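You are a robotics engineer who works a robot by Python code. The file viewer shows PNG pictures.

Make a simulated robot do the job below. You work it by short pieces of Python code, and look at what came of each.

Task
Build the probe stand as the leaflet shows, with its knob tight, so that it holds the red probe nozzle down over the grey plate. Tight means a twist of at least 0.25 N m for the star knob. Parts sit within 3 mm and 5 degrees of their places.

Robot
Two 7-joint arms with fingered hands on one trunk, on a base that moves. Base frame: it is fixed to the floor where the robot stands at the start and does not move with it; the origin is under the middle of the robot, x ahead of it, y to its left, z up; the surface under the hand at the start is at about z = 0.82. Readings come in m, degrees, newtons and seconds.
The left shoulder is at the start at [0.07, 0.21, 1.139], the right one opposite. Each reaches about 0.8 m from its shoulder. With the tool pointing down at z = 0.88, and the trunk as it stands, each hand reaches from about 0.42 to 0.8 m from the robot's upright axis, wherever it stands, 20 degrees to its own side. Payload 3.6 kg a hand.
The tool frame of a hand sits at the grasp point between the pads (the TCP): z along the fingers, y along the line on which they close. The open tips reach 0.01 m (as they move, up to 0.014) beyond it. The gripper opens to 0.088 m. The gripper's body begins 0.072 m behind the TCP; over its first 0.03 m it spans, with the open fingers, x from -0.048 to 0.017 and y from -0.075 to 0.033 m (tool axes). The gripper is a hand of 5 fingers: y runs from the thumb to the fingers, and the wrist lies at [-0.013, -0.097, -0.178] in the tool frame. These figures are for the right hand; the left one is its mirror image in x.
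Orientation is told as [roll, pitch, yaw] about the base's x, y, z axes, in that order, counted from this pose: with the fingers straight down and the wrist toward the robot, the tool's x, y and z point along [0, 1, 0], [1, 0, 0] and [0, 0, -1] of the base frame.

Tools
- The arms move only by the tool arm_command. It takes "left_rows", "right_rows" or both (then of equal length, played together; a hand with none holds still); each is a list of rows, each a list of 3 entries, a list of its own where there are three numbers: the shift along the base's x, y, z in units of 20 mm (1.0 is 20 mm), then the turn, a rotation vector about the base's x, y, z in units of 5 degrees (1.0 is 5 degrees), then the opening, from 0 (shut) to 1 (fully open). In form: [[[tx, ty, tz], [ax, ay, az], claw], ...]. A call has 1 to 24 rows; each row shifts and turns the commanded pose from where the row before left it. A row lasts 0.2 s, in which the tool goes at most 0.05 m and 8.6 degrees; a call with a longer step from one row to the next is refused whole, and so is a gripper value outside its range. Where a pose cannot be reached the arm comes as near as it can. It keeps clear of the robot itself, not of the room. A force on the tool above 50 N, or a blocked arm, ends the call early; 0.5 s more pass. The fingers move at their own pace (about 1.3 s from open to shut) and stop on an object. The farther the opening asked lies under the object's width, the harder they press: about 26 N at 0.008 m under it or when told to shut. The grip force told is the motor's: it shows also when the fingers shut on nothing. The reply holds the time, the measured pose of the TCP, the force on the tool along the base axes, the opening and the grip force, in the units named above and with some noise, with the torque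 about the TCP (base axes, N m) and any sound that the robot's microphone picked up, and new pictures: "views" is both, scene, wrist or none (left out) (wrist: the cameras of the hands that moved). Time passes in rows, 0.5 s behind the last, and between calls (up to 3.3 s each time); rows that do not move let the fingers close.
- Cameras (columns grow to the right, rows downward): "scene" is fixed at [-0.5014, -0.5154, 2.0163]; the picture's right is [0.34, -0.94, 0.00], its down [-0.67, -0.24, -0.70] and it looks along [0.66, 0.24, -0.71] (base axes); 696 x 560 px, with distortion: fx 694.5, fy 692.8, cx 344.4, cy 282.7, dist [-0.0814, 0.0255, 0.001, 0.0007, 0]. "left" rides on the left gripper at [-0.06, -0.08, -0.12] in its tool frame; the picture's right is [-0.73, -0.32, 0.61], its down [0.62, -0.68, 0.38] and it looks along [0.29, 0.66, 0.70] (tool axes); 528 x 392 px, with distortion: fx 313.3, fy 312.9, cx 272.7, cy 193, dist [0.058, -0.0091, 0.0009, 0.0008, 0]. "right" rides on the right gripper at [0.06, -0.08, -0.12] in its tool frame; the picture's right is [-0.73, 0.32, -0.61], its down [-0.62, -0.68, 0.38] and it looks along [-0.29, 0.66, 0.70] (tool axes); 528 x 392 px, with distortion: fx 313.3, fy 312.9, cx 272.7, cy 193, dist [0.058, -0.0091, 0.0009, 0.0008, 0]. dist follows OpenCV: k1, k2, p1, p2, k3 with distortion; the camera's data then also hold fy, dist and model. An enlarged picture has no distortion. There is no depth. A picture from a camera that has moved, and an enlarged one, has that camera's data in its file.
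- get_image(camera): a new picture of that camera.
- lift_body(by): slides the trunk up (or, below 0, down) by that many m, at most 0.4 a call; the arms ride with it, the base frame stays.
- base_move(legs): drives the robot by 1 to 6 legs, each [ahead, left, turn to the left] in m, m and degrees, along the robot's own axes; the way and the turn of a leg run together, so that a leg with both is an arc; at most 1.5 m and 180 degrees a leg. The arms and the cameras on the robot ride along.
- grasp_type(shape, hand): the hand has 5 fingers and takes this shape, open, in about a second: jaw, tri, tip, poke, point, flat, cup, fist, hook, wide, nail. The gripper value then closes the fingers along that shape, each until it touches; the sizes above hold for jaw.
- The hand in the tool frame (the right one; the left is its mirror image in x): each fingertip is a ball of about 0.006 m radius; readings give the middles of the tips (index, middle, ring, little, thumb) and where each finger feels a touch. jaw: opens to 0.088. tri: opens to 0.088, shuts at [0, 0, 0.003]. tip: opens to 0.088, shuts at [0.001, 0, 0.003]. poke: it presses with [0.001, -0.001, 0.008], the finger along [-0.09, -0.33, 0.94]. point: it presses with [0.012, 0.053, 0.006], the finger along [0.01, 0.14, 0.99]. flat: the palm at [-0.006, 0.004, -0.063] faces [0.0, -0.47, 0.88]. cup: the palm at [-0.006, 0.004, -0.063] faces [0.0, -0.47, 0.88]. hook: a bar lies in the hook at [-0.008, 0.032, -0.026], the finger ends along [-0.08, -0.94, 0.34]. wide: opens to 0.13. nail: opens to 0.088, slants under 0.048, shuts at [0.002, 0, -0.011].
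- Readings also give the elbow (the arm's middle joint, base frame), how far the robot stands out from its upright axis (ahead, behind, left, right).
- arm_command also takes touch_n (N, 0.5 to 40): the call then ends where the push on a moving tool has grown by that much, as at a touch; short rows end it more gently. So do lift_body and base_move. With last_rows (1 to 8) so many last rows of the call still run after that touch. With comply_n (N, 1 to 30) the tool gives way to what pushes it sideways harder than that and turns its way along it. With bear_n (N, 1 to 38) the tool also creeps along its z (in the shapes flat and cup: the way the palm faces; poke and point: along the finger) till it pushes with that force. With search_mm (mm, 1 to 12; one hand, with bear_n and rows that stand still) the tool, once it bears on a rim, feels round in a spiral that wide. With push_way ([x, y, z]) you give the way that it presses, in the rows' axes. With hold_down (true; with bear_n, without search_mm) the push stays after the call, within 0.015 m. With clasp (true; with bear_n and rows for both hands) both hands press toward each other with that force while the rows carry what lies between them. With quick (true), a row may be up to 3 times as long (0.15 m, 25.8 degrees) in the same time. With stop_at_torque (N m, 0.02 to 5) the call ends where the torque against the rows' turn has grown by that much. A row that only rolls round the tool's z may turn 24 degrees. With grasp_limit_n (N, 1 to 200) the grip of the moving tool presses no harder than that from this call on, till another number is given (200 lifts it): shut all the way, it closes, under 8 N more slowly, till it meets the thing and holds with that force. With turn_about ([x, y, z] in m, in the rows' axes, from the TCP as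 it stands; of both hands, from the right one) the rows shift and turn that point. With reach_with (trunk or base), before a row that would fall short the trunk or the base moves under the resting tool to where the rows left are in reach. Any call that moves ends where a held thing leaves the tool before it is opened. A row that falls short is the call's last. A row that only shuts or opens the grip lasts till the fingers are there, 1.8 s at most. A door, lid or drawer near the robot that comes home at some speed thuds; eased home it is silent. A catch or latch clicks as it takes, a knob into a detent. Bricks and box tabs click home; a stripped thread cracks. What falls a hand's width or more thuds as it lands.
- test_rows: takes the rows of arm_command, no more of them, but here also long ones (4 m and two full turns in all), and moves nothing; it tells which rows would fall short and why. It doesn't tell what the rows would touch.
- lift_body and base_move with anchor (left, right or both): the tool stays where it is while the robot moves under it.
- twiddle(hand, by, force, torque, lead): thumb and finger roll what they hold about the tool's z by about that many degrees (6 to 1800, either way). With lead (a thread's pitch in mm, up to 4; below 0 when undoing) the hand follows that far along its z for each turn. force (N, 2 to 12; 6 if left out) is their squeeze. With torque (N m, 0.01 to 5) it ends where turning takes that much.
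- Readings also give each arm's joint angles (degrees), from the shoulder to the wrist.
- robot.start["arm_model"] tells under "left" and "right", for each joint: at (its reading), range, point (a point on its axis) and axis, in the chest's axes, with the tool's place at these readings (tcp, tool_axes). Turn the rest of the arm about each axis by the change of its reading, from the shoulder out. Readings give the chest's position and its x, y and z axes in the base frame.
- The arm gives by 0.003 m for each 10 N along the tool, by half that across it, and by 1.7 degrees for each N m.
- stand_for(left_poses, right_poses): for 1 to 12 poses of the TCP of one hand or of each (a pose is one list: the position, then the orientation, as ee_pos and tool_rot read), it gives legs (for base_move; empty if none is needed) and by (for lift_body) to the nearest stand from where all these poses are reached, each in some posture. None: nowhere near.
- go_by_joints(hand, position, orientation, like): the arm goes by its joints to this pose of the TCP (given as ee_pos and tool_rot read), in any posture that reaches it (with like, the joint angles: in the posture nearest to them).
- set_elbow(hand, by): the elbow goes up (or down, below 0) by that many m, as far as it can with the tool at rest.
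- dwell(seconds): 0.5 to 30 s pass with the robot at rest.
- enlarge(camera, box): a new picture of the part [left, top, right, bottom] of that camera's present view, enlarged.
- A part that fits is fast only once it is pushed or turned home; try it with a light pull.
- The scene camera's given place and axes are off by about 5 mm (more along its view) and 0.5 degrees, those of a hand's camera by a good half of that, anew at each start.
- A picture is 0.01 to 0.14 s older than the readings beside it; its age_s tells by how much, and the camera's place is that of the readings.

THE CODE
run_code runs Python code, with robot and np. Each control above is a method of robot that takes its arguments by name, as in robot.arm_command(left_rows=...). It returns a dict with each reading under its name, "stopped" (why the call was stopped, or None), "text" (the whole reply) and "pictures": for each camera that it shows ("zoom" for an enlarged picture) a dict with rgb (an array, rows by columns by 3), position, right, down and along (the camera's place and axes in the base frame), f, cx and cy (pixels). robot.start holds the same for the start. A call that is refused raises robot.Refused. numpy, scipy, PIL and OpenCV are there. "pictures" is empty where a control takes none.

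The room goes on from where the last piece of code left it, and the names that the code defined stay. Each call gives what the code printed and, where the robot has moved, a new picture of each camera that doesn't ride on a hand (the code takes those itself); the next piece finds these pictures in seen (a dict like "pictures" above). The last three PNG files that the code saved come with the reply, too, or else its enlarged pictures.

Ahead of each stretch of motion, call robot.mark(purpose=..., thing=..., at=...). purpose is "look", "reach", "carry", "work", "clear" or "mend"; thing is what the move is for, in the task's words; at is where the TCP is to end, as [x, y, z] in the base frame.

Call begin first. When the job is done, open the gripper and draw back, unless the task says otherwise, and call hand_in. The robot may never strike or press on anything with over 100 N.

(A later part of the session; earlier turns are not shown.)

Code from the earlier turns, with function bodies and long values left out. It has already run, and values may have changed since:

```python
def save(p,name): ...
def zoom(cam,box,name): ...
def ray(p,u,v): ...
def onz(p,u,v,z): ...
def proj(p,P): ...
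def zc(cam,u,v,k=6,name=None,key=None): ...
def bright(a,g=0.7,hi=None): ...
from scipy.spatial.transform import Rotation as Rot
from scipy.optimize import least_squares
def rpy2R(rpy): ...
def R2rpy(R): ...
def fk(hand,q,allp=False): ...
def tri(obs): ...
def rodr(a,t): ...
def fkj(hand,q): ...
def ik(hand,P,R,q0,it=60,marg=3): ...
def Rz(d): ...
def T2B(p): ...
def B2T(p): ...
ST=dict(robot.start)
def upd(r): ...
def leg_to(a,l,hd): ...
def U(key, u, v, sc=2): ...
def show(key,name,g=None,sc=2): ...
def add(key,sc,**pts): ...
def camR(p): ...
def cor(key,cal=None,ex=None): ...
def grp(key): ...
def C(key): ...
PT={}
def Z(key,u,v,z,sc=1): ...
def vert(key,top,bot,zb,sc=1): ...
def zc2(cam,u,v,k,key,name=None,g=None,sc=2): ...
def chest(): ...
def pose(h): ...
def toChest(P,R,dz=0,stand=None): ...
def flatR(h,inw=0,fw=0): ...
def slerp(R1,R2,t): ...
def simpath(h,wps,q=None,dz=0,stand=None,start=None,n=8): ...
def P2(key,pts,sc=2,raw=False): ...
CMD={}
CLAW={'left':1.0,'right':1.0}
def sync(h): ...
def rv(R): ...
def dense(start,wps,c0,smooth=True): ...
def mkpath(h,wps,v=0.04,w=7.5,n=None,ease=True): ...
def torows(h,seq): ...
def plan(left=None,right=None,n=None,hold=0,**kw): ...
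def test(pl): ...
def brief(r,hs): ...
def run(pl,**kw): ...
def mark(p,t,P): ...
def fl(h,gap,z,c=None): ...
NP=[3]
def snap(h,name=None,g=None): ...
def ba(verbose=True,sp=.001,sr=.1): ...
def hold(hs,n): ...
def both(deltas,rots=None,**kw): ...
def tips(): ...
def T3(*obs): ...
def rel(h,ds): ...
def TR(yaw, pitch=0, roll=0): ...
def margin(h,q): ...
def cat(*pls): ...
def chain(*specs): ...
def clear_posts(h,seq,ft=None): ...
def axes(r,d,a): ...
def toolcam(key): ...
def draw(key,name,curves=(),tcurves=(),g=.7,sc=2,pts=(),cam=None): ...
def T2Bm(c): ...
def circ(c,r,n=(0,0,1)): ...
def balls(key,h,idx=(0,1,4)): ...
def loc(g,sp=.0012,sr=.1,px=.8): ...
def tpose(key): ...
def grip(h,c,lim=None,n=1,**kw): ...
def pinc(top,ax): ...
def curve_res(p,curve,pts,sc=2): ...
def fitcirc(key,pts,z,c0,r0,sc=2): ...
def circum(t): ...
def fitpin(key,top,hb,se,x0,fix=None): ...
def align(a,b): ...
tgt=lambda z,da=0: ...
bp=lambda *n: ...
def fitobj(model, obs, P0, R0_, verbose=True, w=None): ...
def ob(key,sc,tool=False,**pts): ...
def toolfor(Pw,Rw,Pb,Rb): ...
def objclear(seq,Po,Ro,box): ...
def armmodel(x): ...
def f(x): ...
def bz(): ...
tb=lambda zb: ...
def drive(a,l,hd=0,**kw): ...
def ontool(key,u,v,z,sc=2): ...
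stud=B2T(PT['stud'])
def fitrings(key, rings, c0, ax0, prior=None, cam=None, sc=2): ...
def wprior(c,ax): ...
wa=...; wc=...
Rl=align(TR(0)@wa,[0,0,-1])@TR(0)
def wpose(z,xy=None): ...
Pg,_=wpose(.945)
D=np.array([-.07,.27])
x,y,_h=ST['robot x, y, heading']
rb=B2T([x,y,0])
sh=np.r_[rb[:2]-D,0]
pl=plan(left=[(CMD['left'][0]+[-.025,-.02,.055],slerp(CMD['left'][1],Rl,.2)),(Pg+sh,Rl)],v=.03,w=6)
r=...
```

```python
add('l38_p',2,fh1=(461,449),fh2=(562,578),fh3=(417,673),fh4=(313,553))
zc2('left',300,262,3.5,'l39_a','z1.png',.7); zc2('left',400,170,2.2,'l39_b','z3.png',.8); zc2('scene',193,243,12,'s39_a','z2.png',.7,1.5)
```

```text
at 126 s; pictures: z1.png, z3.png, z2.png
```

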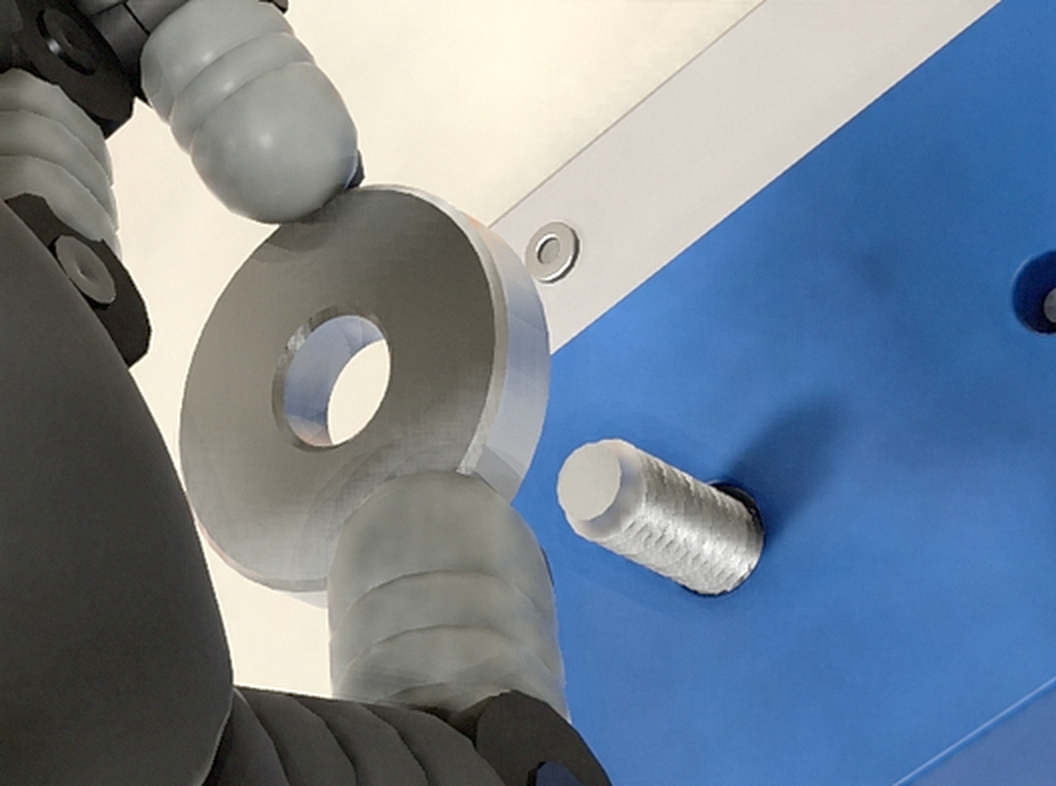

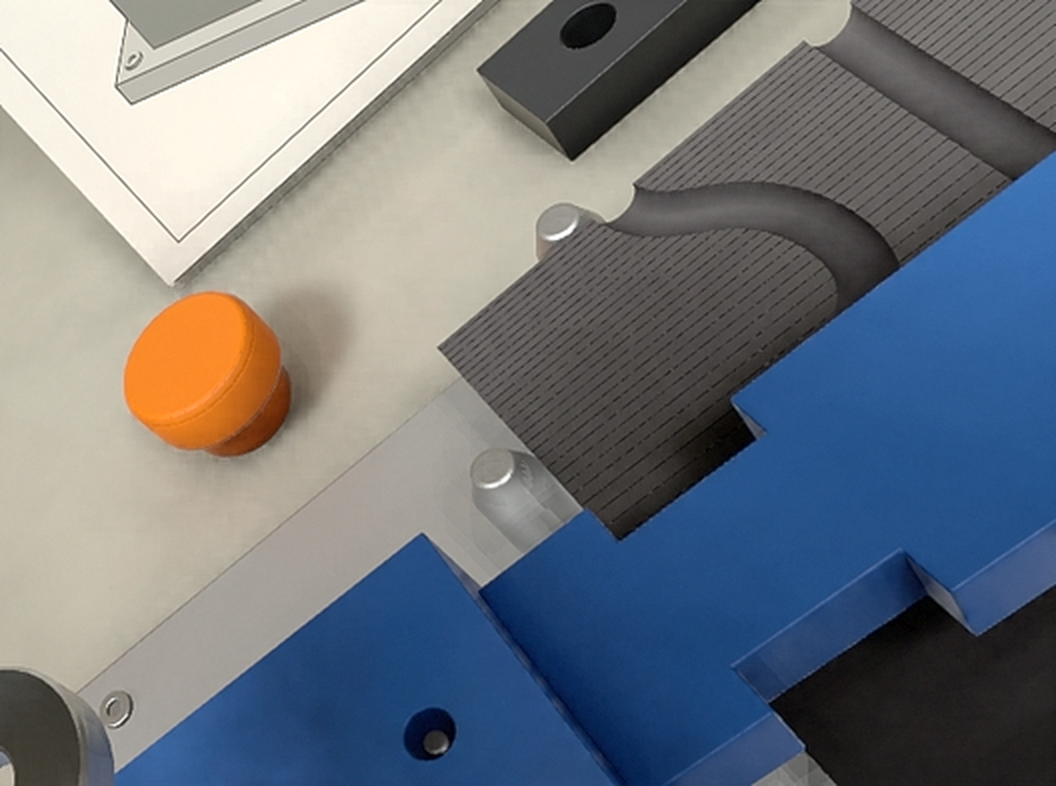

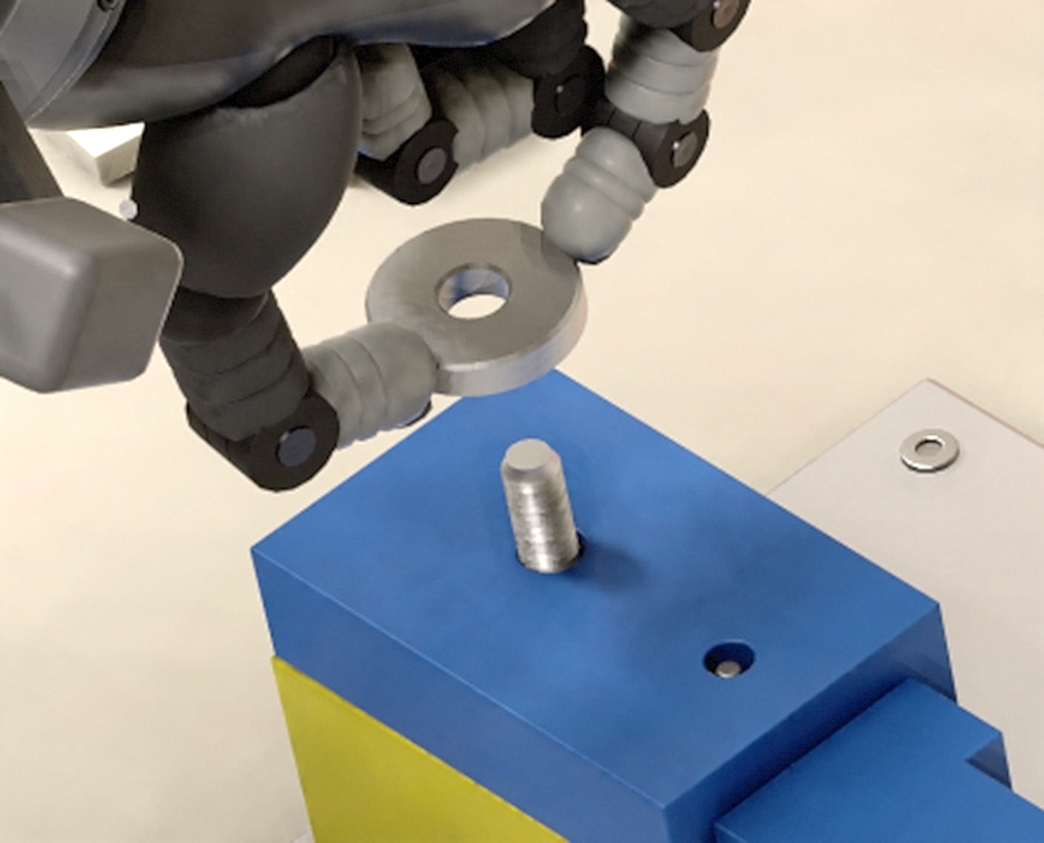

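```python
add('l39_a',2,stud=(589,483),sFL=(551,252)); add('l39_b',2,pL2=(493,468),pB1=(560,221),lfBL=(179,242),hNL=(547,123),post=(436,741))
add('s39_a',1.5,stud=(530,454),post=(728,668))
P,R=loc('l39'); print(P,CMD['left'][0],rv(R@CMD['left'][1].T))
Wc,res=T3(('l39_a',333,377,2),('s39_a',473,291,1.5)); St,res2=T3(('l39_a',589,483,2),('s39_a',530,454,1.5)); print(Wc,res,St,res2)
def fitrings2(views,c0,ax0):
    ax0=np.array(ax0,float)
    def un(x): return x[:3],Rot.from_rotvec(x[3:6]).as_matrix()@ax0
    def f(x):
        c,ax=un(x); return np.concatenate([curve_res(C(k),T2Bm(circ(c+o*ax,rr,ax)),pts,sc)/2 for k,sc,rings in views for o,rr,pts in rings]+[[x[3:6]@ax0*100],x[3:6]/.5])
    s=least_squares(f,np.r_[c0,0,0,0],x_scale=1e-3); print('rms',np.sqrt(np.mean(s.fun**2)).round(2)); return un(s.x)
c,ax=fitrings2([('l39_a',2,[(0.0003,.0137,[(179,445),(195,355),(240,272),(380,186),(450,215),(495,290),(497,380),(465,465),(205,535),(270,585)]),(0,.005,[(272,400),(290,338),(345,305),(380,322),(393,360),(372,420),(325,451),(285,436)]),(.0052,.014,[(550,370),(540,295),(510,245),(540,445),(513,503)])]),
 ('s39_a',1.5,[(0.0003,.0137,[(365,300),(390,252),(450,221),(510,219),(583,285),(565,330),(515,357),(460,367)]),(0,.005,[(434,295),(450,269),(485,262),(511,285),(495,314),(460,321)]),(.0052,.014,[(587,315),(570,355),(520,386),(465,396)])])],Wc,[0,0,-1])
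print(c,ax,np.degrees(np.arccos(-ax[2])))
```

```text
l39 shift [1.7 0.5 0.1] [-0.03 -0.06 -0.04] {'sFL': 0.1, 'stud': 0.6, 'post': 1.3, 'pL2': 0.4, 'pB1': 1.0, 'lfBL': 0.3, 'hNL': 0.9}
[0.3968 0.3725 0.9363] [0.3966 0.371  0.9366] [-0.0263 -0.0122  0.0326]
[0.3928 0.3724 0.9458] [0.2, 0.2] [0.3967 0.3734 0.9137] [0.2, 0.2]
rms 1.04
[0.393  0.3727 0.9454] [ 0.0314  0.0404 -0.9987] 2.929230399239052
at 126 s; pictures: none, as the robot has not moved
```

```python
CMD['left']=(P,R); wc,wa=R.T@(c-P),R.T@ax; Rl=align(ax,[0,0,-1])@R; stud=St
r=run(plan(left=[wpose(.935),wpose(.9225)],n=4))
r=run(plan(left=[wpose(.904)],n=6,ease=False),touch_n=1.5)
P_,R_=pose('left'); print(P_+R_@wc)
zc2('left',300,262,3,'l40_a','z1.png',.7); zc2('scene',193,246,12,'s40_a','z2.png',.7,1.5)
```

```text
t 127.1 stopped: None
   | left_touch: [[0.0015, 0.0118, -0.0068], -, -, -, [-0.0003, -0.0153, -0.0076]]
   | left joints allow a turn about the tool's z of: [60.0, -70.0]
 left P [0.4015 0.3739 0.9126] dP [ 1.3  1.1 -0.7] dR [ 0.2 -0.1  0. ] F [-0.1 -0.8  0. ] M [ 0.01  0.03 -0.05] op 0.0209 gf 5.5 q [89, 37, -122, 123, 24, -71, 110]
t 128.3 stopped: stopped in row 4 (left hand): the force on the tool changed by as much as was asked; the commanded pose now lies on the row's line, as far along as the tool got
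   | left_touch: [[0.0007, 0.0116, -0.0059], -, -, -, [-0.0009, -0.0132, -0.011]]
   | left joints allow a turn about the tool's z of: [60.0, -70.0]
   | stopped in row 4 (left hand): the force on the tool changed by as much as was asked; the commanded pose now lies on the row's line, as far along as the tool got
 left P [0.4015 0.3727 0.9094] dP [ 1.3 -0.1 14.6] dR [ 0.2 -0.1  0. ] F [-0.6 -0.4  0.3] M [ 0.03 -0.04  0.  ] op 0.021 gf 4.6 q [88, 37, -122, 122, 24, -71, 110]
[0.398  0.3733 0.9186]
at 128 s; pictures: scene, z1.png, z2.png
```

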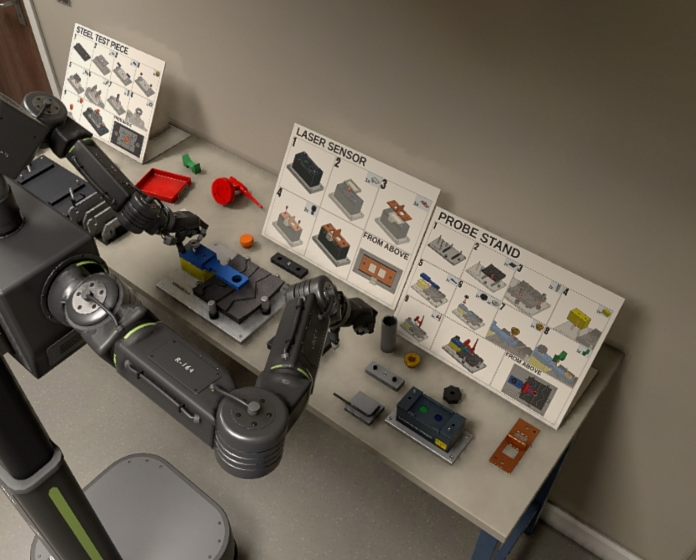

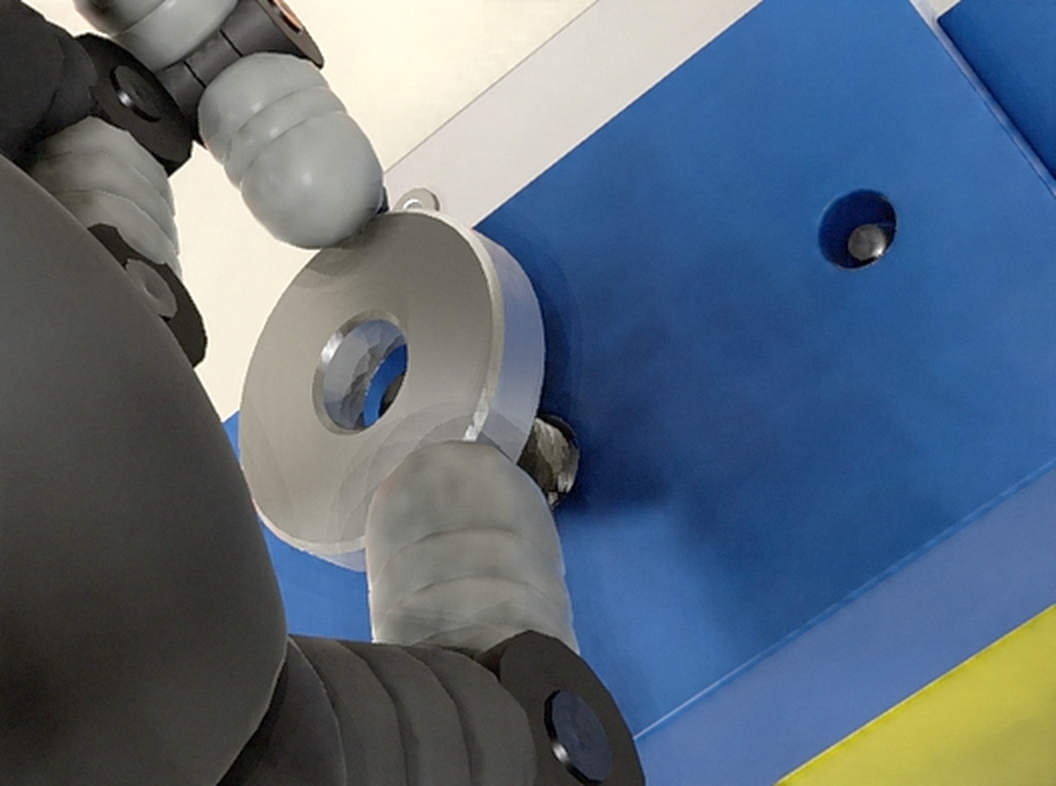

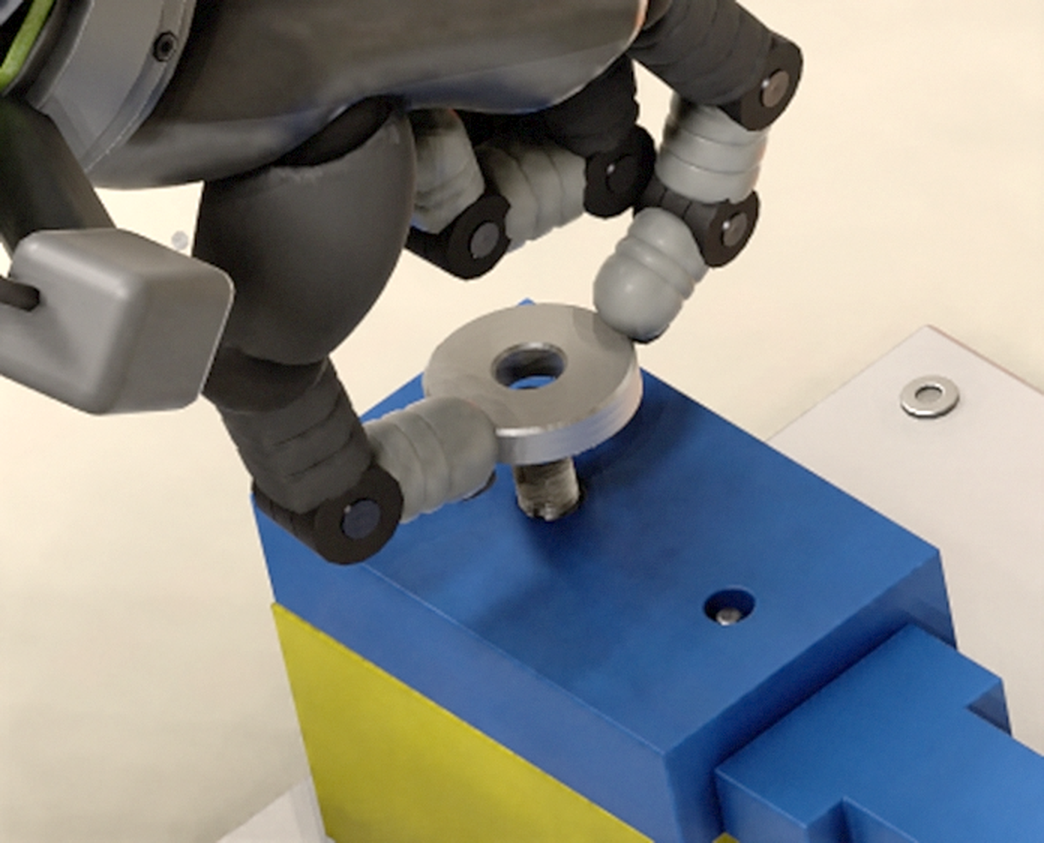

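```python
add('l40_a',2,post=(868,242),sFL=(417,206)); P,R=loc('l40'); print(P,pose('left')[0])
Wc,res=T3(('l40_a',360,373,2),('s40_a',530,365,1.5)); print(Wc,res)
c,ax=fitrings2([('l40_a',2,[(0.0003,.0137,[(238,440),(250,360),(290,285),(400,211),(455,228),(497,300),(495,370),(470,438),(262,518),(320,555)]),(0,.005,[(313,392),(328,340),(372,310),(400,322),(409,360),(390,410),(355,434),(325,422)]),(.0052,.014,[(546,350),(538,295),(510,255),(537,420),(517,462)])]),
 ('s40_a',1.5,[(0.0003,.0137,[(423,378),(450,334),(505,307),(570,305),(638,362),(620,402),(570,426),(510,433)]),(0,.005,[(491,370),(508,348),(542,342),(567,361),(550,385),(518,389)]),(.0052,.014,[(643,390),(625,430),(575,456),(515,465)])])],Wc,[0,0,-1])
print(c,ax,np.degrees(np.arccos(-ax[2])),'bottom centre - stud',(c+ax*.006-stud)*1000)
```

```text
l40 shift [ 0.  -0.6  0.8] [0.06 0.03 0.15] {'sFL': 1.7, 'post': 0.8}
[0.4009 0.3739 0.9094] [0.4015 0.3727 0.9094]
[0.3989 0.3748 0.9176] [0.1, 0.1]
rms 1.02
[0.3986 0.3745 0.9179] [-0.0469 -0.0312 -0.9984] 3.2260544268401277 bottom centre - stud [ 1.594   0.9145 -1.8392]
at 128 s; pictures: none, as the robot has not moved
```

```python
CMD['left']=(P,R); wc,wa=R.T@(c-P),R.T@ax; Rl=slerp(R,align(ax,[0,0,-1])@R,.6)
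r=run(plan(left=[wpose(.9182),wpose(.904)],n=7,ease=False),touch_n=2.5)
P_,R_=pose('left'); print(P_+R_@wc)
zc2('left',300,262,3,'l41_a','z1.png',.7); zc2('scene',193,246,12,'s41_a','z2.png',.7,1.5)
```

```text
t 130.2 stopped: None
   | left_touch: [[0.0007, 0.013, -0.0054], -, -, -, [0.0001, -0.0139, -0.01]]
   | left joints allow a turn about the tool's z of: [70.0, -70.0]
 left P [0.4003 0.3713 0.8943] dP [ 1.  -1.7 -1.3] dR [-0.2 -0.  -0.2] F [ 0.3  0.2 -0.4] M [0.   0.   0.01] op 0.021 gf 5.2 q [86, 35, -123, 121, 20, -72, 111]
[0.3977 0.3718 0.9027]
at 130 s; pictures: scene, z1.png, z2.png
```

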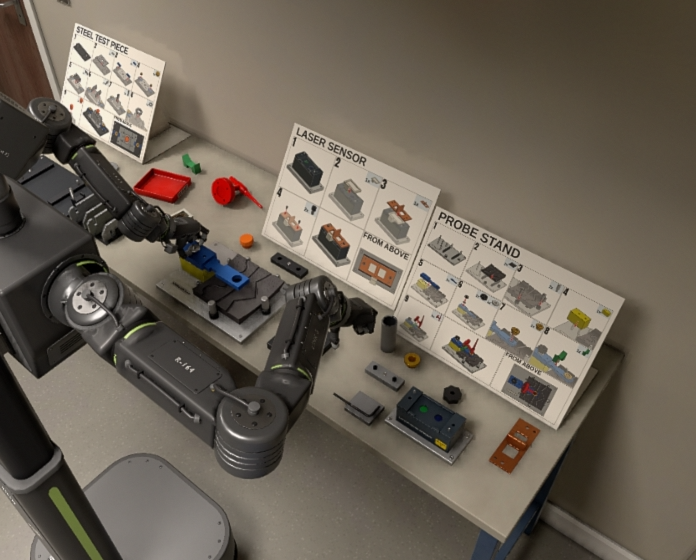

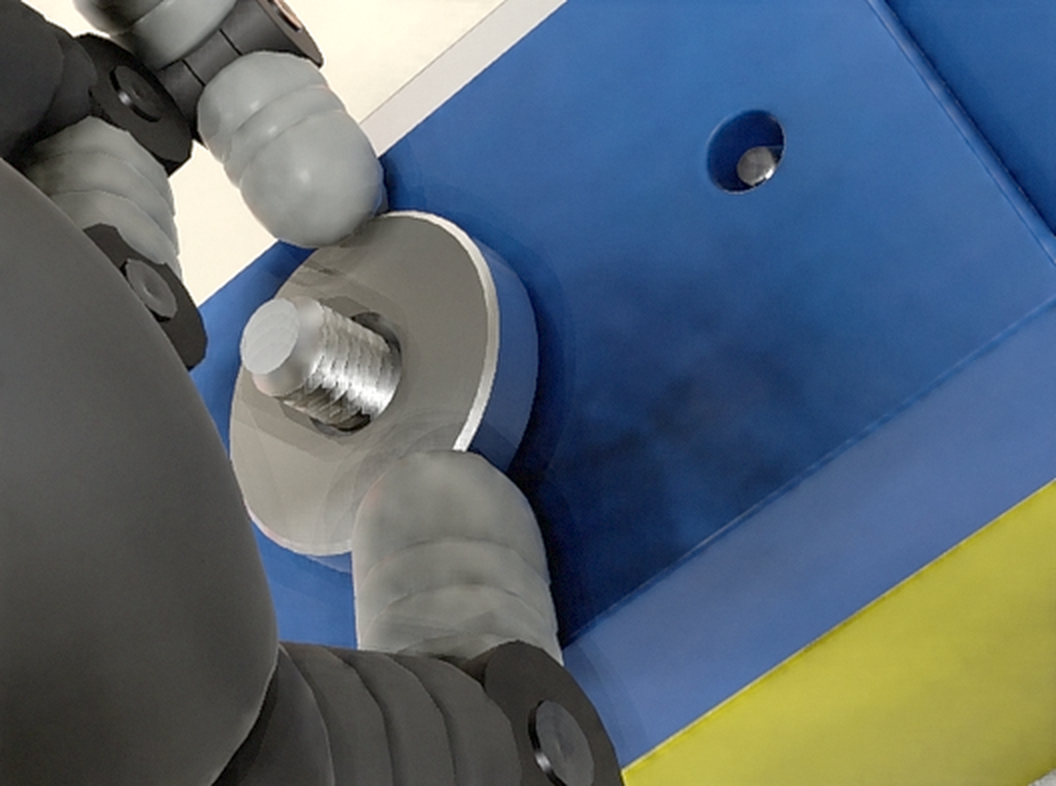

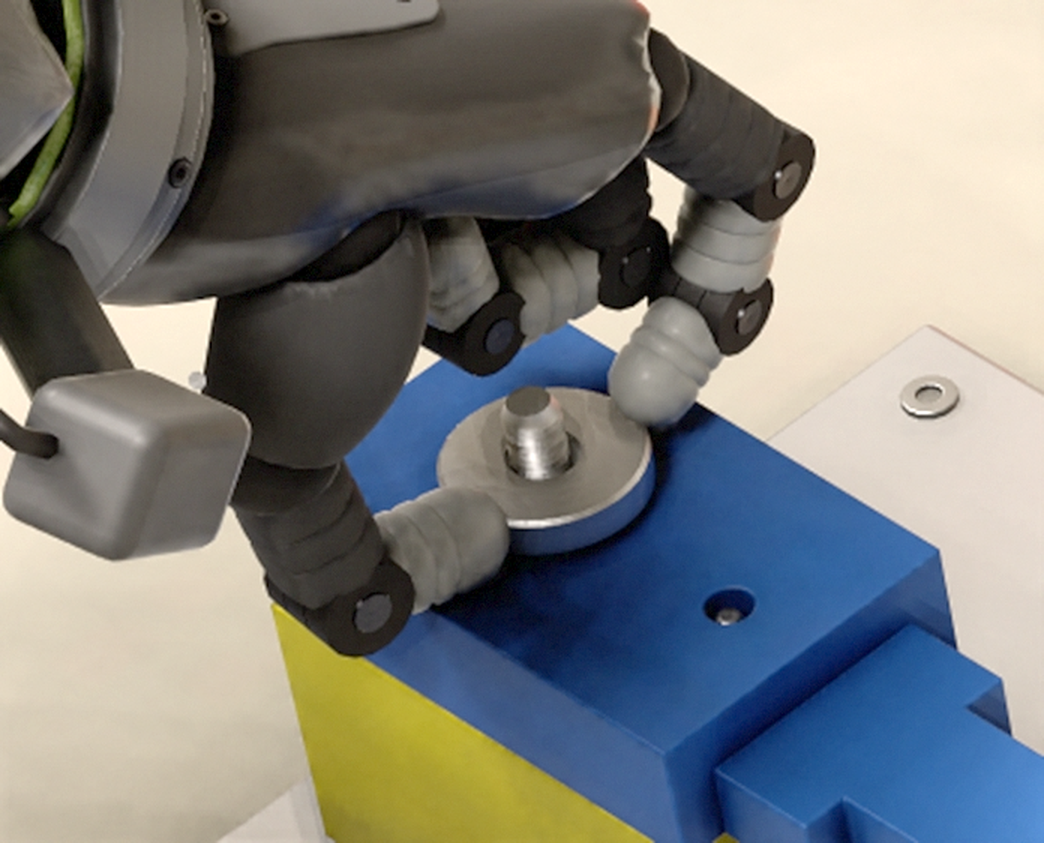

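```python
mark('clear','washer',CMD['left'][0]+[0,0,.05])
r=grip('left',.46)
K=B2T(PT['knob']); print(K)
v=vert('s0_knob',(223,636),(217,776),.833,1.5); print('box',v)
for uv in [(370,472),(458,527),(750,710),(845,767)]: print(Z('s0_knob',*uv,v[2],1.5))
print('leaflet foot',Z('s0_knob',478,162,.823,1.5),Z('s0_knob',1040,503,.823,1.5))
pts=np.array([Z('s0_knob',*uv,K[2],1.5) for uv in [(708,464),(778,488),(806,545),(770,598),(686,600),(638,552),(645,492)]])
d=pts[:,:2]-K[:2]; print(np.linalg.norm(d,axis=1),np.degrees(np.arctan2(d[:,1],d[:,0])))
print(vert('s0_knob',(686,600),(686,635),K[2]-.014,1.5))
zc2('scene',452,393,16,'s42_k','z1.png',.5,1.2); zc2('scene',193,246,12,'s42_a','z2.png',.7,1.2)
```

```text
t 131.8 stopped: None
   | left_mean force: [-0.37, -0.16, -0.15]
   | right_mean force: [0.03, -0.09, -0.11]
   | left joints allow a turn about the tool's z of: [70.0, -70.0]
 left P [0.4003 0.3711 0.8945] dP [ 1.  -1.8 -1.1] dR [-0.2 -0.  -0.2] F [-0.3  0.2  0. ] M [ 0.01  0.   -0.01] op 0.0404 gf 0.1 q [86, 35, -123, 121, 20, -72, 111]
[[-0.001, 0.026, -0.01], [0.008, -0.0032, -0.0405], [0.0212, -0.0061, -0.047], [0.0295, -0.0069, -0.0517], [0.0004, -0.0272, -0.0109]]
[ 0.4673 -0.3064  0.8438]
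box [ 0.3488 -0.2508  0.8877]
[ 0.4038 -0.2495  0.8877]
[ 0.4038 -0.2732  0.8877]
[ 0.4036 -0.3492  0.8877]
[ 0.4041 -0.3728  0.8877]
leaflet foot [ 0.5378 -0.194   0.823 ] [ 0.5358 -0.354   0.823 ]
[0.0198 0.0198 0.0197 0.0199 0.0203 0.0197 0.0198] [  40.1586  -10.2402  -59.5909 -112.2284 -169.1723  142.8057   91.8936]
[ 0.4483 -0.3113  0.8432]
at 132 s; pictures: scene, z1.png, z2.png
```

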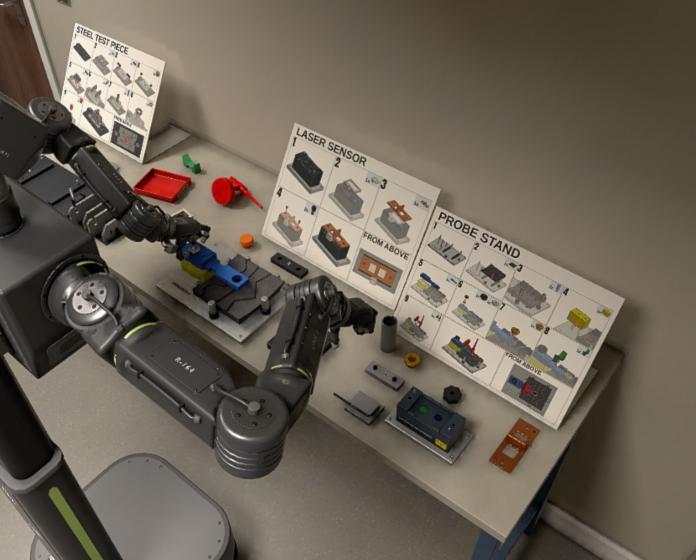

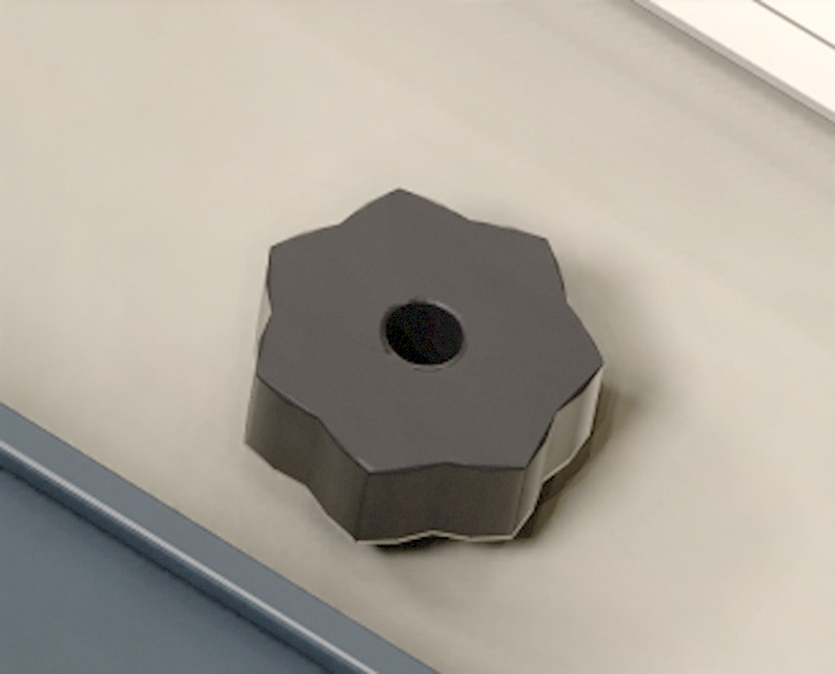

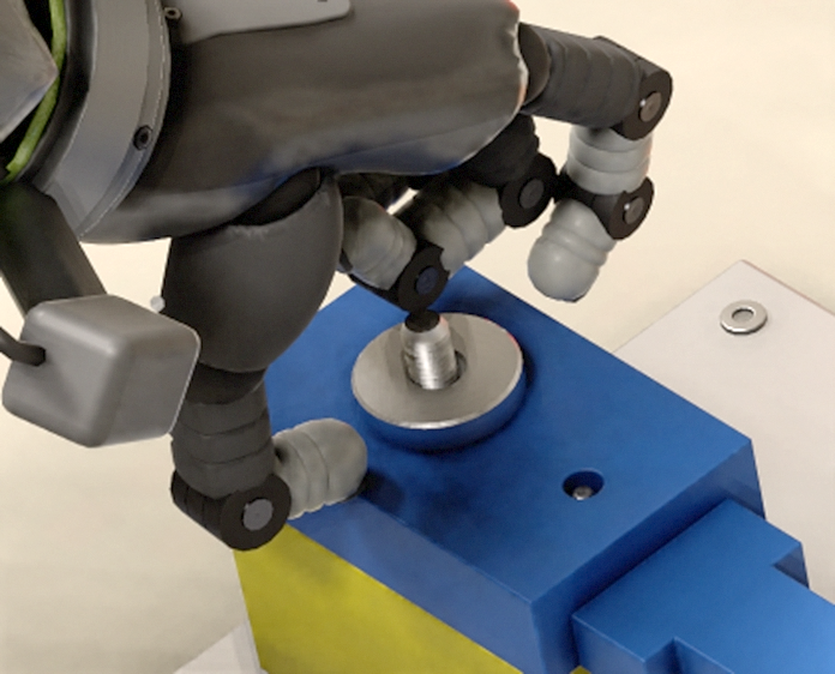

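```python
sync('left'); L0=CMD['left'][0].copy(); CLAW['right']=.62
yk=-10.9
pl=plan(left=[(L0+[0,0,.035],None),(L0+[-.015,.05,.07],slerp(CMD['left'][1],TR(-45),.3)),([.33,.56,.98],TR(-45))],right=[([.44,-.27,.95],TR(yk)),([K[0],K[1],.905],TR(yk)),([K[0],K[1],.868],TR(yk))],v=.03)
test(pl)
mark('reach','star knob',[K[0],K[1],.84])
r=run(pl); print(ST['right_fingertips'])
NP[0]=43; zc2('right',240,250,2,'r43_a','z1.png',.5); snap('left','z2.png'); zc2('scene',450,380,8,'s43_k','z3.png',.5,1.2)
```

```text
11 rows: every row is in reach
left fingertips at the last pose, as now bent (base frame): [[0.504, 0.4, 0.99], [0.499, 0.43, 1.02], [0.51, 0.438, 1.027], [0.517, 0.443, 1.032], [0.482, 0.448, 0.991]]
right fingertips at the last pose, as now bent (base frame): [[0.379, -0.453, 0.864], [0.372, -0.465, 0.865], [0.328, -0.456, 0.914], [0.322, -0.464, 0.92], [0.312, -0.422, 0.865]]
t 134.5 stopped: None
   | left joints allow a turn about the tool's z of: [120.0, -80.0]
   | right joints allow a turn about the tool's z of: [0.0, 0.0]
 left P [0.3292 0.561  0.9806] dP [-0.8  1.   0.6] dR [-0.4 -0.1 -0.1] F [-0.7  0.3 -0.7] M [-0.01  0.02  0.06] op 0.0402 gf 0.1 q [108, 91, -124, 127, 87, -41, -11]
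 right P [ 0.4692 -0.3051  0.8688] dP [1.9 1.3 0.8] dR [-0.3  0.1  0. ] F [ 0.6 -0.5  0.7] M [0.01 0.04 0.  ] op 0.0546 gf 0.0 q [80, 68, -117, 59, 111, -20, -6]
[[0.0075, 0.0332, 0.0039], [-0.0069, 0.0328, 0.0025], [-0.0212, -0.006, -0.0461], [-0.0301, -0.0061, -0.0525], [0.0, -0.0342, 0.0024]]
at 134 s; pictures: scene, z1.png, z2.png, z3.png
```

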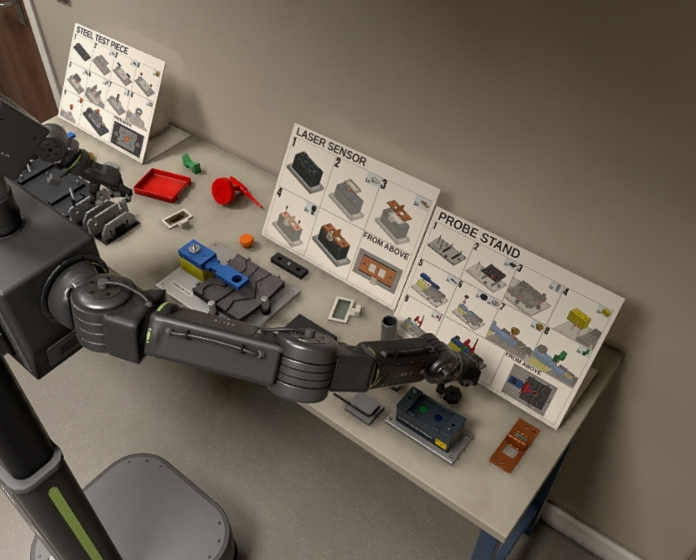

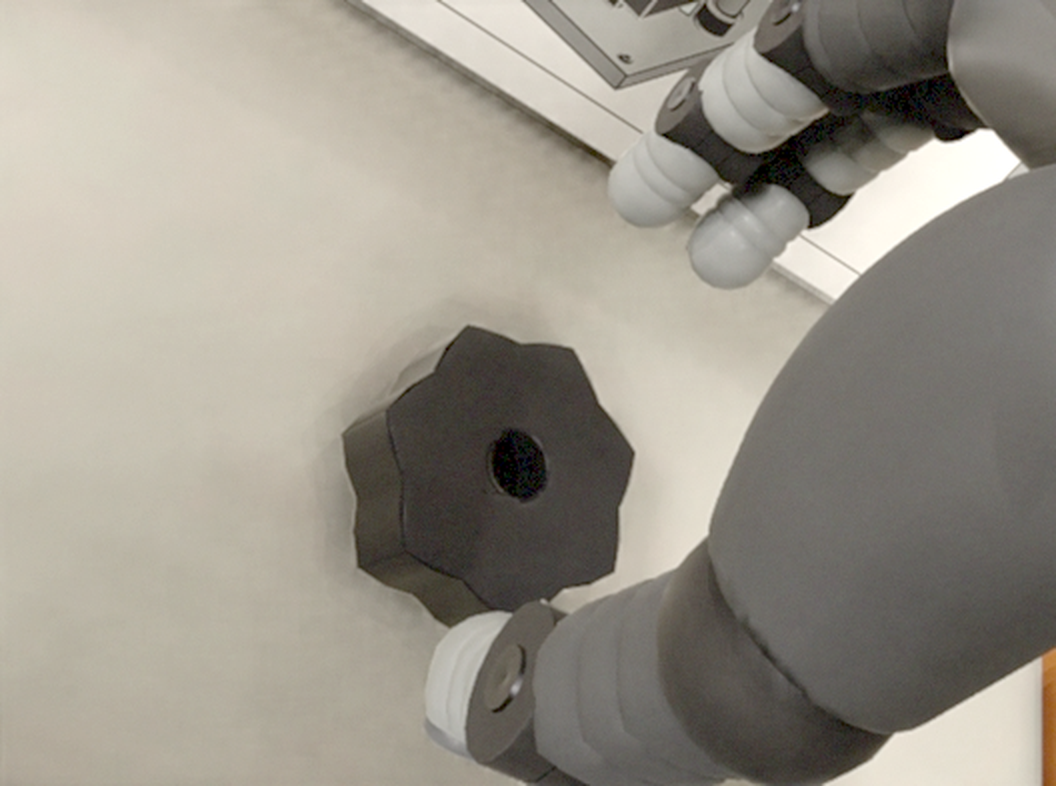

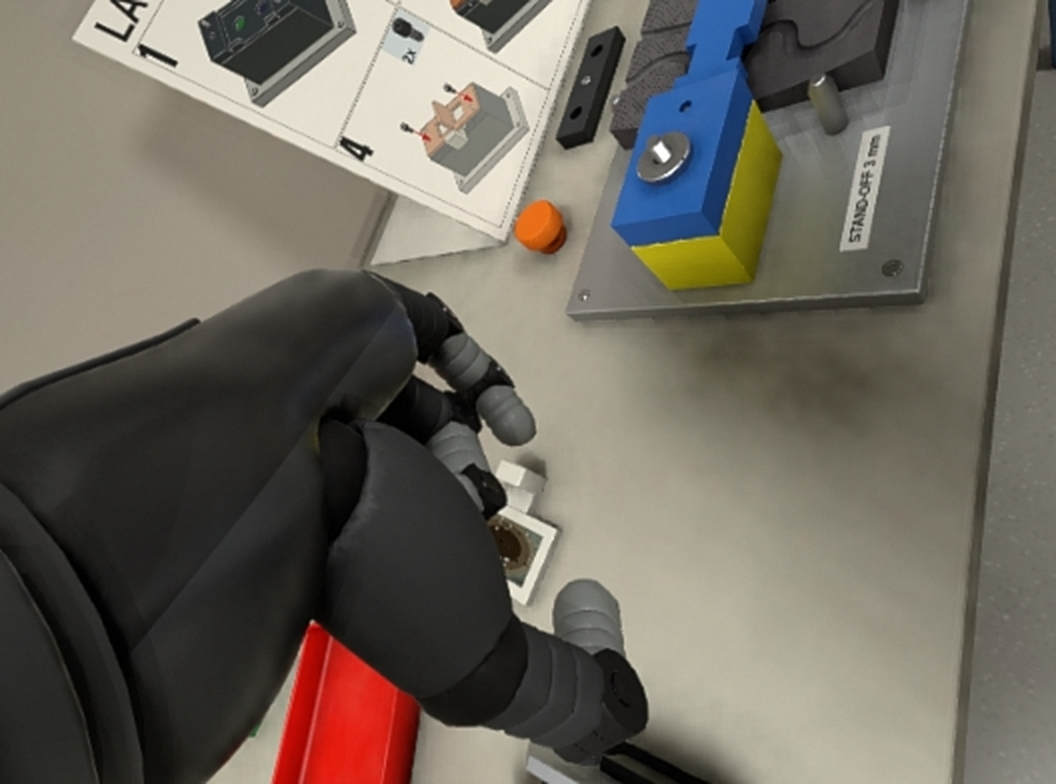

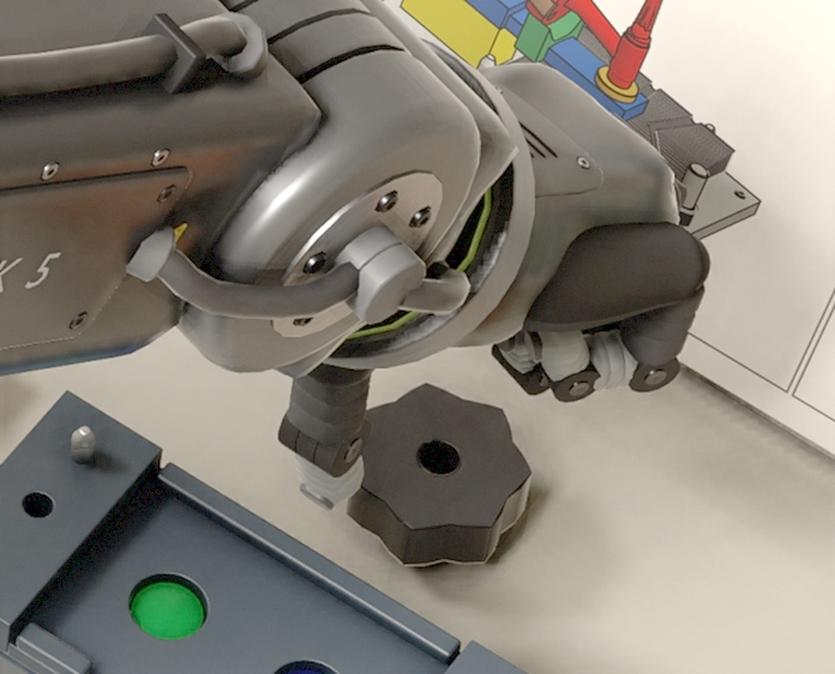

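```python
KN={'c':[0,0,0]}
for i in range(7):
    a=np.radians(i*360/7); KN[f't{i}']=[.0199*np.cos(a),.0199*np.sin(a),0]; KN[f'b{i}']=[.0199*np.cos(a),.0199*np.sin(a),-.014]
Pt,Rt=pose('right')
Pk,Rk=fitobj(KN,ob('r43_a',2,True,c=(518,466),t1=(469,325),t0=(573,348),t6=(635,454),t5=(613,571),t3=(403,549),t2=(387,408),b2=(342,435),b3=(358,567)),Rt.T@(K-Pt),Rt.T@Rz(yk))
print(Pt+Rt@Pk,rv(Rt@Rk))
o,d=ray(toolcam('r43_a'),258.75,232.75); zt=-(K[2]-(Pt[2]+CMD['right'][0][2])/2); kt=o+d*(zt-o[2])/d[2]; print(kt,Pk)
kt=(kt+Pk)/2; CMD['right']=(K-Rt@kt,Rt); print(CMD['right'][0])
r=run(plan(right=[([K[0],K[1],.8398],TR(yk))],n=5),touch_n=4)
r=grip('right',0,lim=15,n=2)
zc2('right',240,250,2,'r44_a','z1.png',.5); zc2('scene',450,385,8,'s44_k','z3.png',.5,1.2)
```

```text
res [0.5 0.8 0.8 0.7 0.4 0.8 0.7 0.2 1. ]
[ 0.4692 -0.308   0.8409] [ -1.0794  -0.7682 -11.1194]
[-0.0015 -0.0013  0.0246] [-0.0027  0.0006  0.0279]
[ 0.468  -0.3042  0.8701]
t 136.2 stopped: None
   | right joints allow a turn about the tool's z of: [0.0, 0.0]
 right P [ 0.4676 -0.3064  0.8389] dP [ 0.3 -0.1 -0.9] dR [ 0.1 -0.1 -0.1] F [-1.1 -0.6 -0.1] M [ 0.03 -0.03  0.02] op 0.0546 gf 0.2 q [70, 65, -110, 52, 120, -19, -15]
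t 138.2 stopped: None
   | left_mean force: [-0.21, -0.09, -0.03]
   | right_mean force: [-0.04, 0.02, -0.11]
   | right_touch: [[0.0073, 0.0182, 0.0035], [-0.0064, 0.018, 0.0033], -, -, [0.0001, -0.0202, 0.0022]]
   | right joints allow a turn about the tool's z of: [0.0, 0.0]
 right P [ 0.4675 -0.3063  0.8387] dP [ 0.2  0.1 -1.1] dR [ 0.1 -0.  -0.1] F [-0.8 -0.7 -0.6] M [-0.01  0.02  0.02] op 0.0313 gf 15.1 q [70, 65, -110, 52, 119, -19, -15]
[[0.0077, 0.0223, 0.0024], [-0.007, 0.0207, 0.0026], [-0.0212, -0.0057, -0.0522], [-0.0295, -0.0062, -0.0567], [-0.0002, -0.023, 0.002]]
at 138 s; pictures: scene, z1.png, z3.png
```

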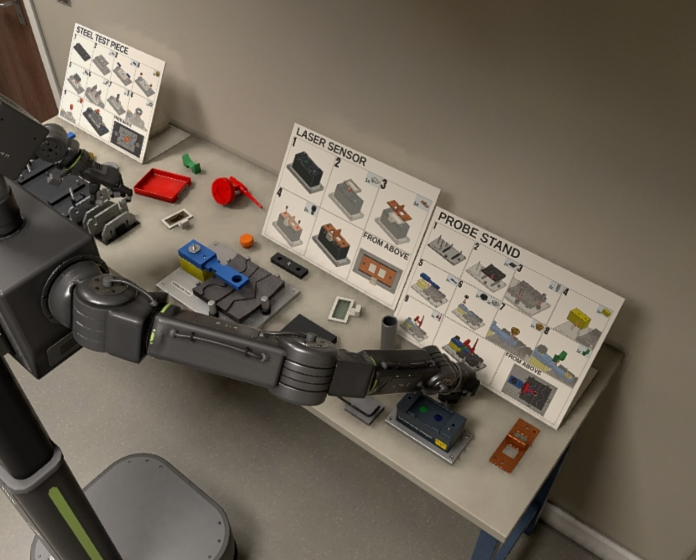

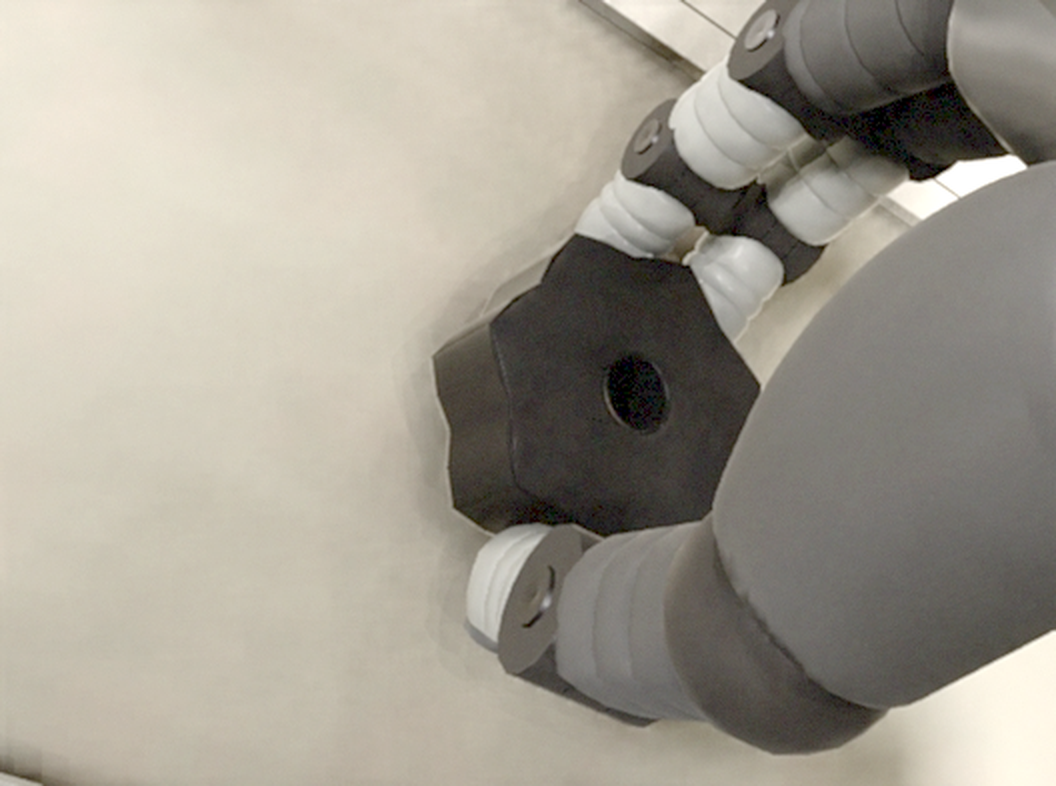

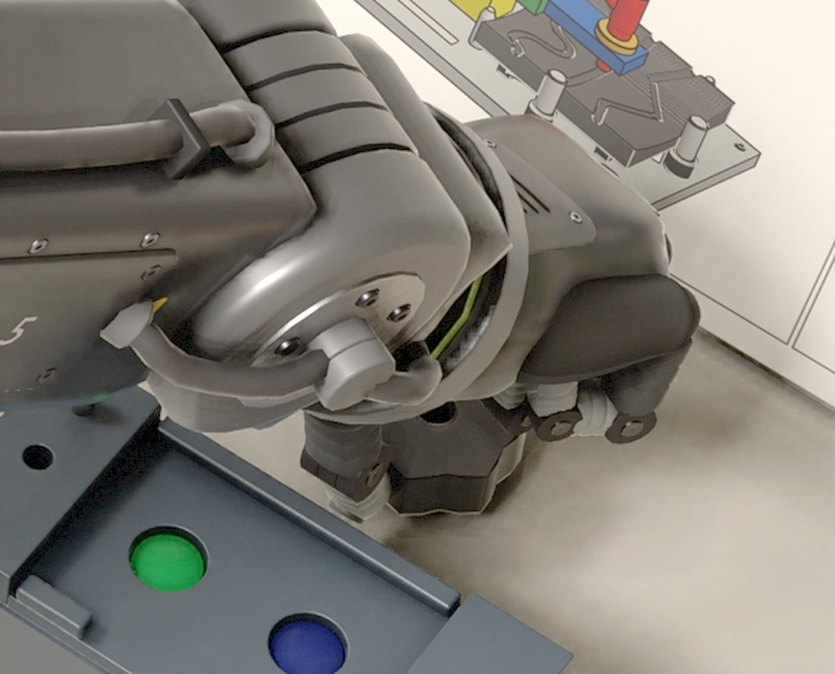

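```python
Pt,Rt=CMD['right']
Pk,Rk=fitobj(KN,ob('r44_a',2,True,c=(636,395),t1=(576,234),t0=(689,267),t6=(762,386),t3=(516,484),t2=(489,323),b2=(432,357),b3=(453,510)),Rt.T@(K-Pt),Rt.T@Rz(yk)); print(Pk,rv(Rt@Rk))
def kpose(yaw,zb): return toolfor([stud[0],stud[1],zb+.022],Rz(yaw),Pk,Rk)
p0=Pt.copy()
pl=plan(right=[(p0+[0,0,.03],None),(p0+[-.005,.02,.11],TR(-8)),([.43,-.08,.975],TR(25)),([.40,.28,.965],TR(95)),kpose(115,.927)],v=.042,w=7.5)
test(pl)
q=simpath('right',[([.43,-.08,.975],TR(25)),([.40,.28,.965],TR(95)),kpose(115,.927),kpose(140,.912),kpose(60,.912),kpose(0,.912),kpose(-20,.912),kpose(-40,.912)])
```

```text
res [0.7 0.3 0.9 0.3 0.3 1.  1.3 0.9]
[ 0.0007  0.     -0.0034] [ -0.5932  -0.5511 -11.1887]
22 rows: every row is in reach
right fingertips at the last pose, as now bent (base frame): [[0.487, 0.244, 0.941], [0.502, 0.245, 0.94], [0.52, 0.22, 0.996], [0.529, 0.221, 1.0], [0.5, 0.201, 0.942]]
right [ 0.43  -0.08   0.975] err 0.2 0.0 [ 102.   78. -119.  106.   85.  -36.    4.]
right [0.4   0.28  0.965] err 0.2 0.1 [  89.   28. -106.   95.  113.  -43.  -42.]
right [0.397 0.374 0.946] err 0.0 0.0 [  83.    8. -100.   72.  120.  -57.  -64.]
right [0.397 0.374 0.931] err 0.0 0.0 [ 79.  -2. -98.  53. 123. -77. -92.]
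right [0.397 0.373 0.931] err 0.2 0.0 [ 101.    6. -127.   96.   65.  -23.   51.]
right [0.397 0.373 0.931] err 0.0 0.0 [  91.   -1. -114.   97.   50.  -75.  110.]
right [0.396 0.373 0.931] err 0.1 0.0 [  95.   -9. -118.   90.   63.  -80.  127.]
right [0.396 0.373 0.931] err 0.0 0.0 [ 101.  -19. -126.   80.   82.  -80.  140.]
at 138 s; pictures: scene
```

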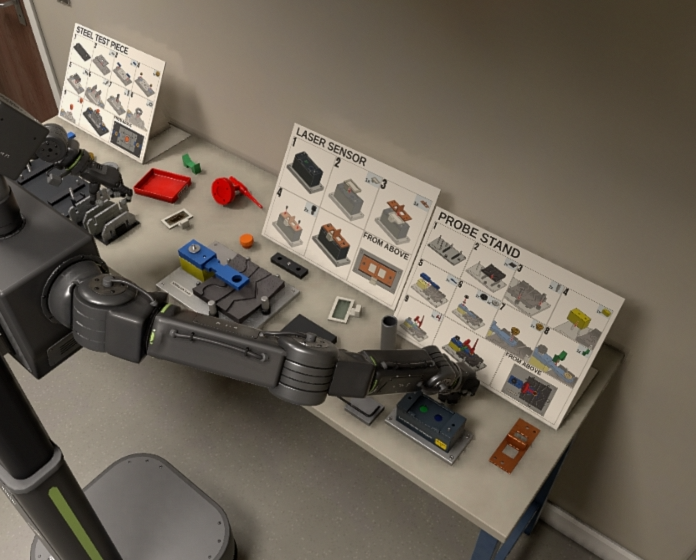

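```python
pl=plan(right=[(p0+[0,0,.03],None),(p0+[-.005,.02,.11],TR(-8)),([.43,-.08,.975],TR(30)),([.40,.28,.965],TR(105)),kpose(130,.924)],v=.044,w=7.8)
test(pl)
mark('carry','star knob',kpose(130,.912)[0]); r=run(pl); print(ST['right_fingertips'])
NP[0]=45; snap('right','z1.png',.6); zc2('left',325,75,4,'l45_a','z2.png',.7); zc2('scene',193,246,10,'s45_a','z3.png',.7,1.2)
```

```text
23 rows: every row is in reach
right fingertips at the last pose, as now bent (base frame): [[0.482, 0.241, 0.938], [0.496, 0.246, 0.938], [0.52, 0.226, 0.993], [0.528, 0.23, 0.998], [0.506, 0.202, 0.939]]
t 144.0 stopped: None
   | right_touch: [[0.0072, 0.0173, 0.0034], [-0.0067, 0.0177, 0.0028], -, -, [0.0011, -0.02, 0.0021]]
   | right joints allow a turn about the tool's z of: [50.0, -20.0]
 right P [0.3996 0.3742 0.941 ] dP [ 2.3  0.4 -1.6] dR [ 0.   0.1 -0.1] F [0.1 0.3 0.3] M [0.   0.05 0.01] op 0.0304 gf 15.5 q [81, 3, -99, 63, 123, -68, -80]
[[0.0077, 0.0223, 0.0024], [-0.007, 0.0207, 0.0026], [-0.0224, -0.0047, -0.0558], [-0.0317, -0.0041, -0.0589], [0.0005, -0.0236, 0.0015]]
at 144 s; pictures: scene, z1.png, z2.png, z3.png
```

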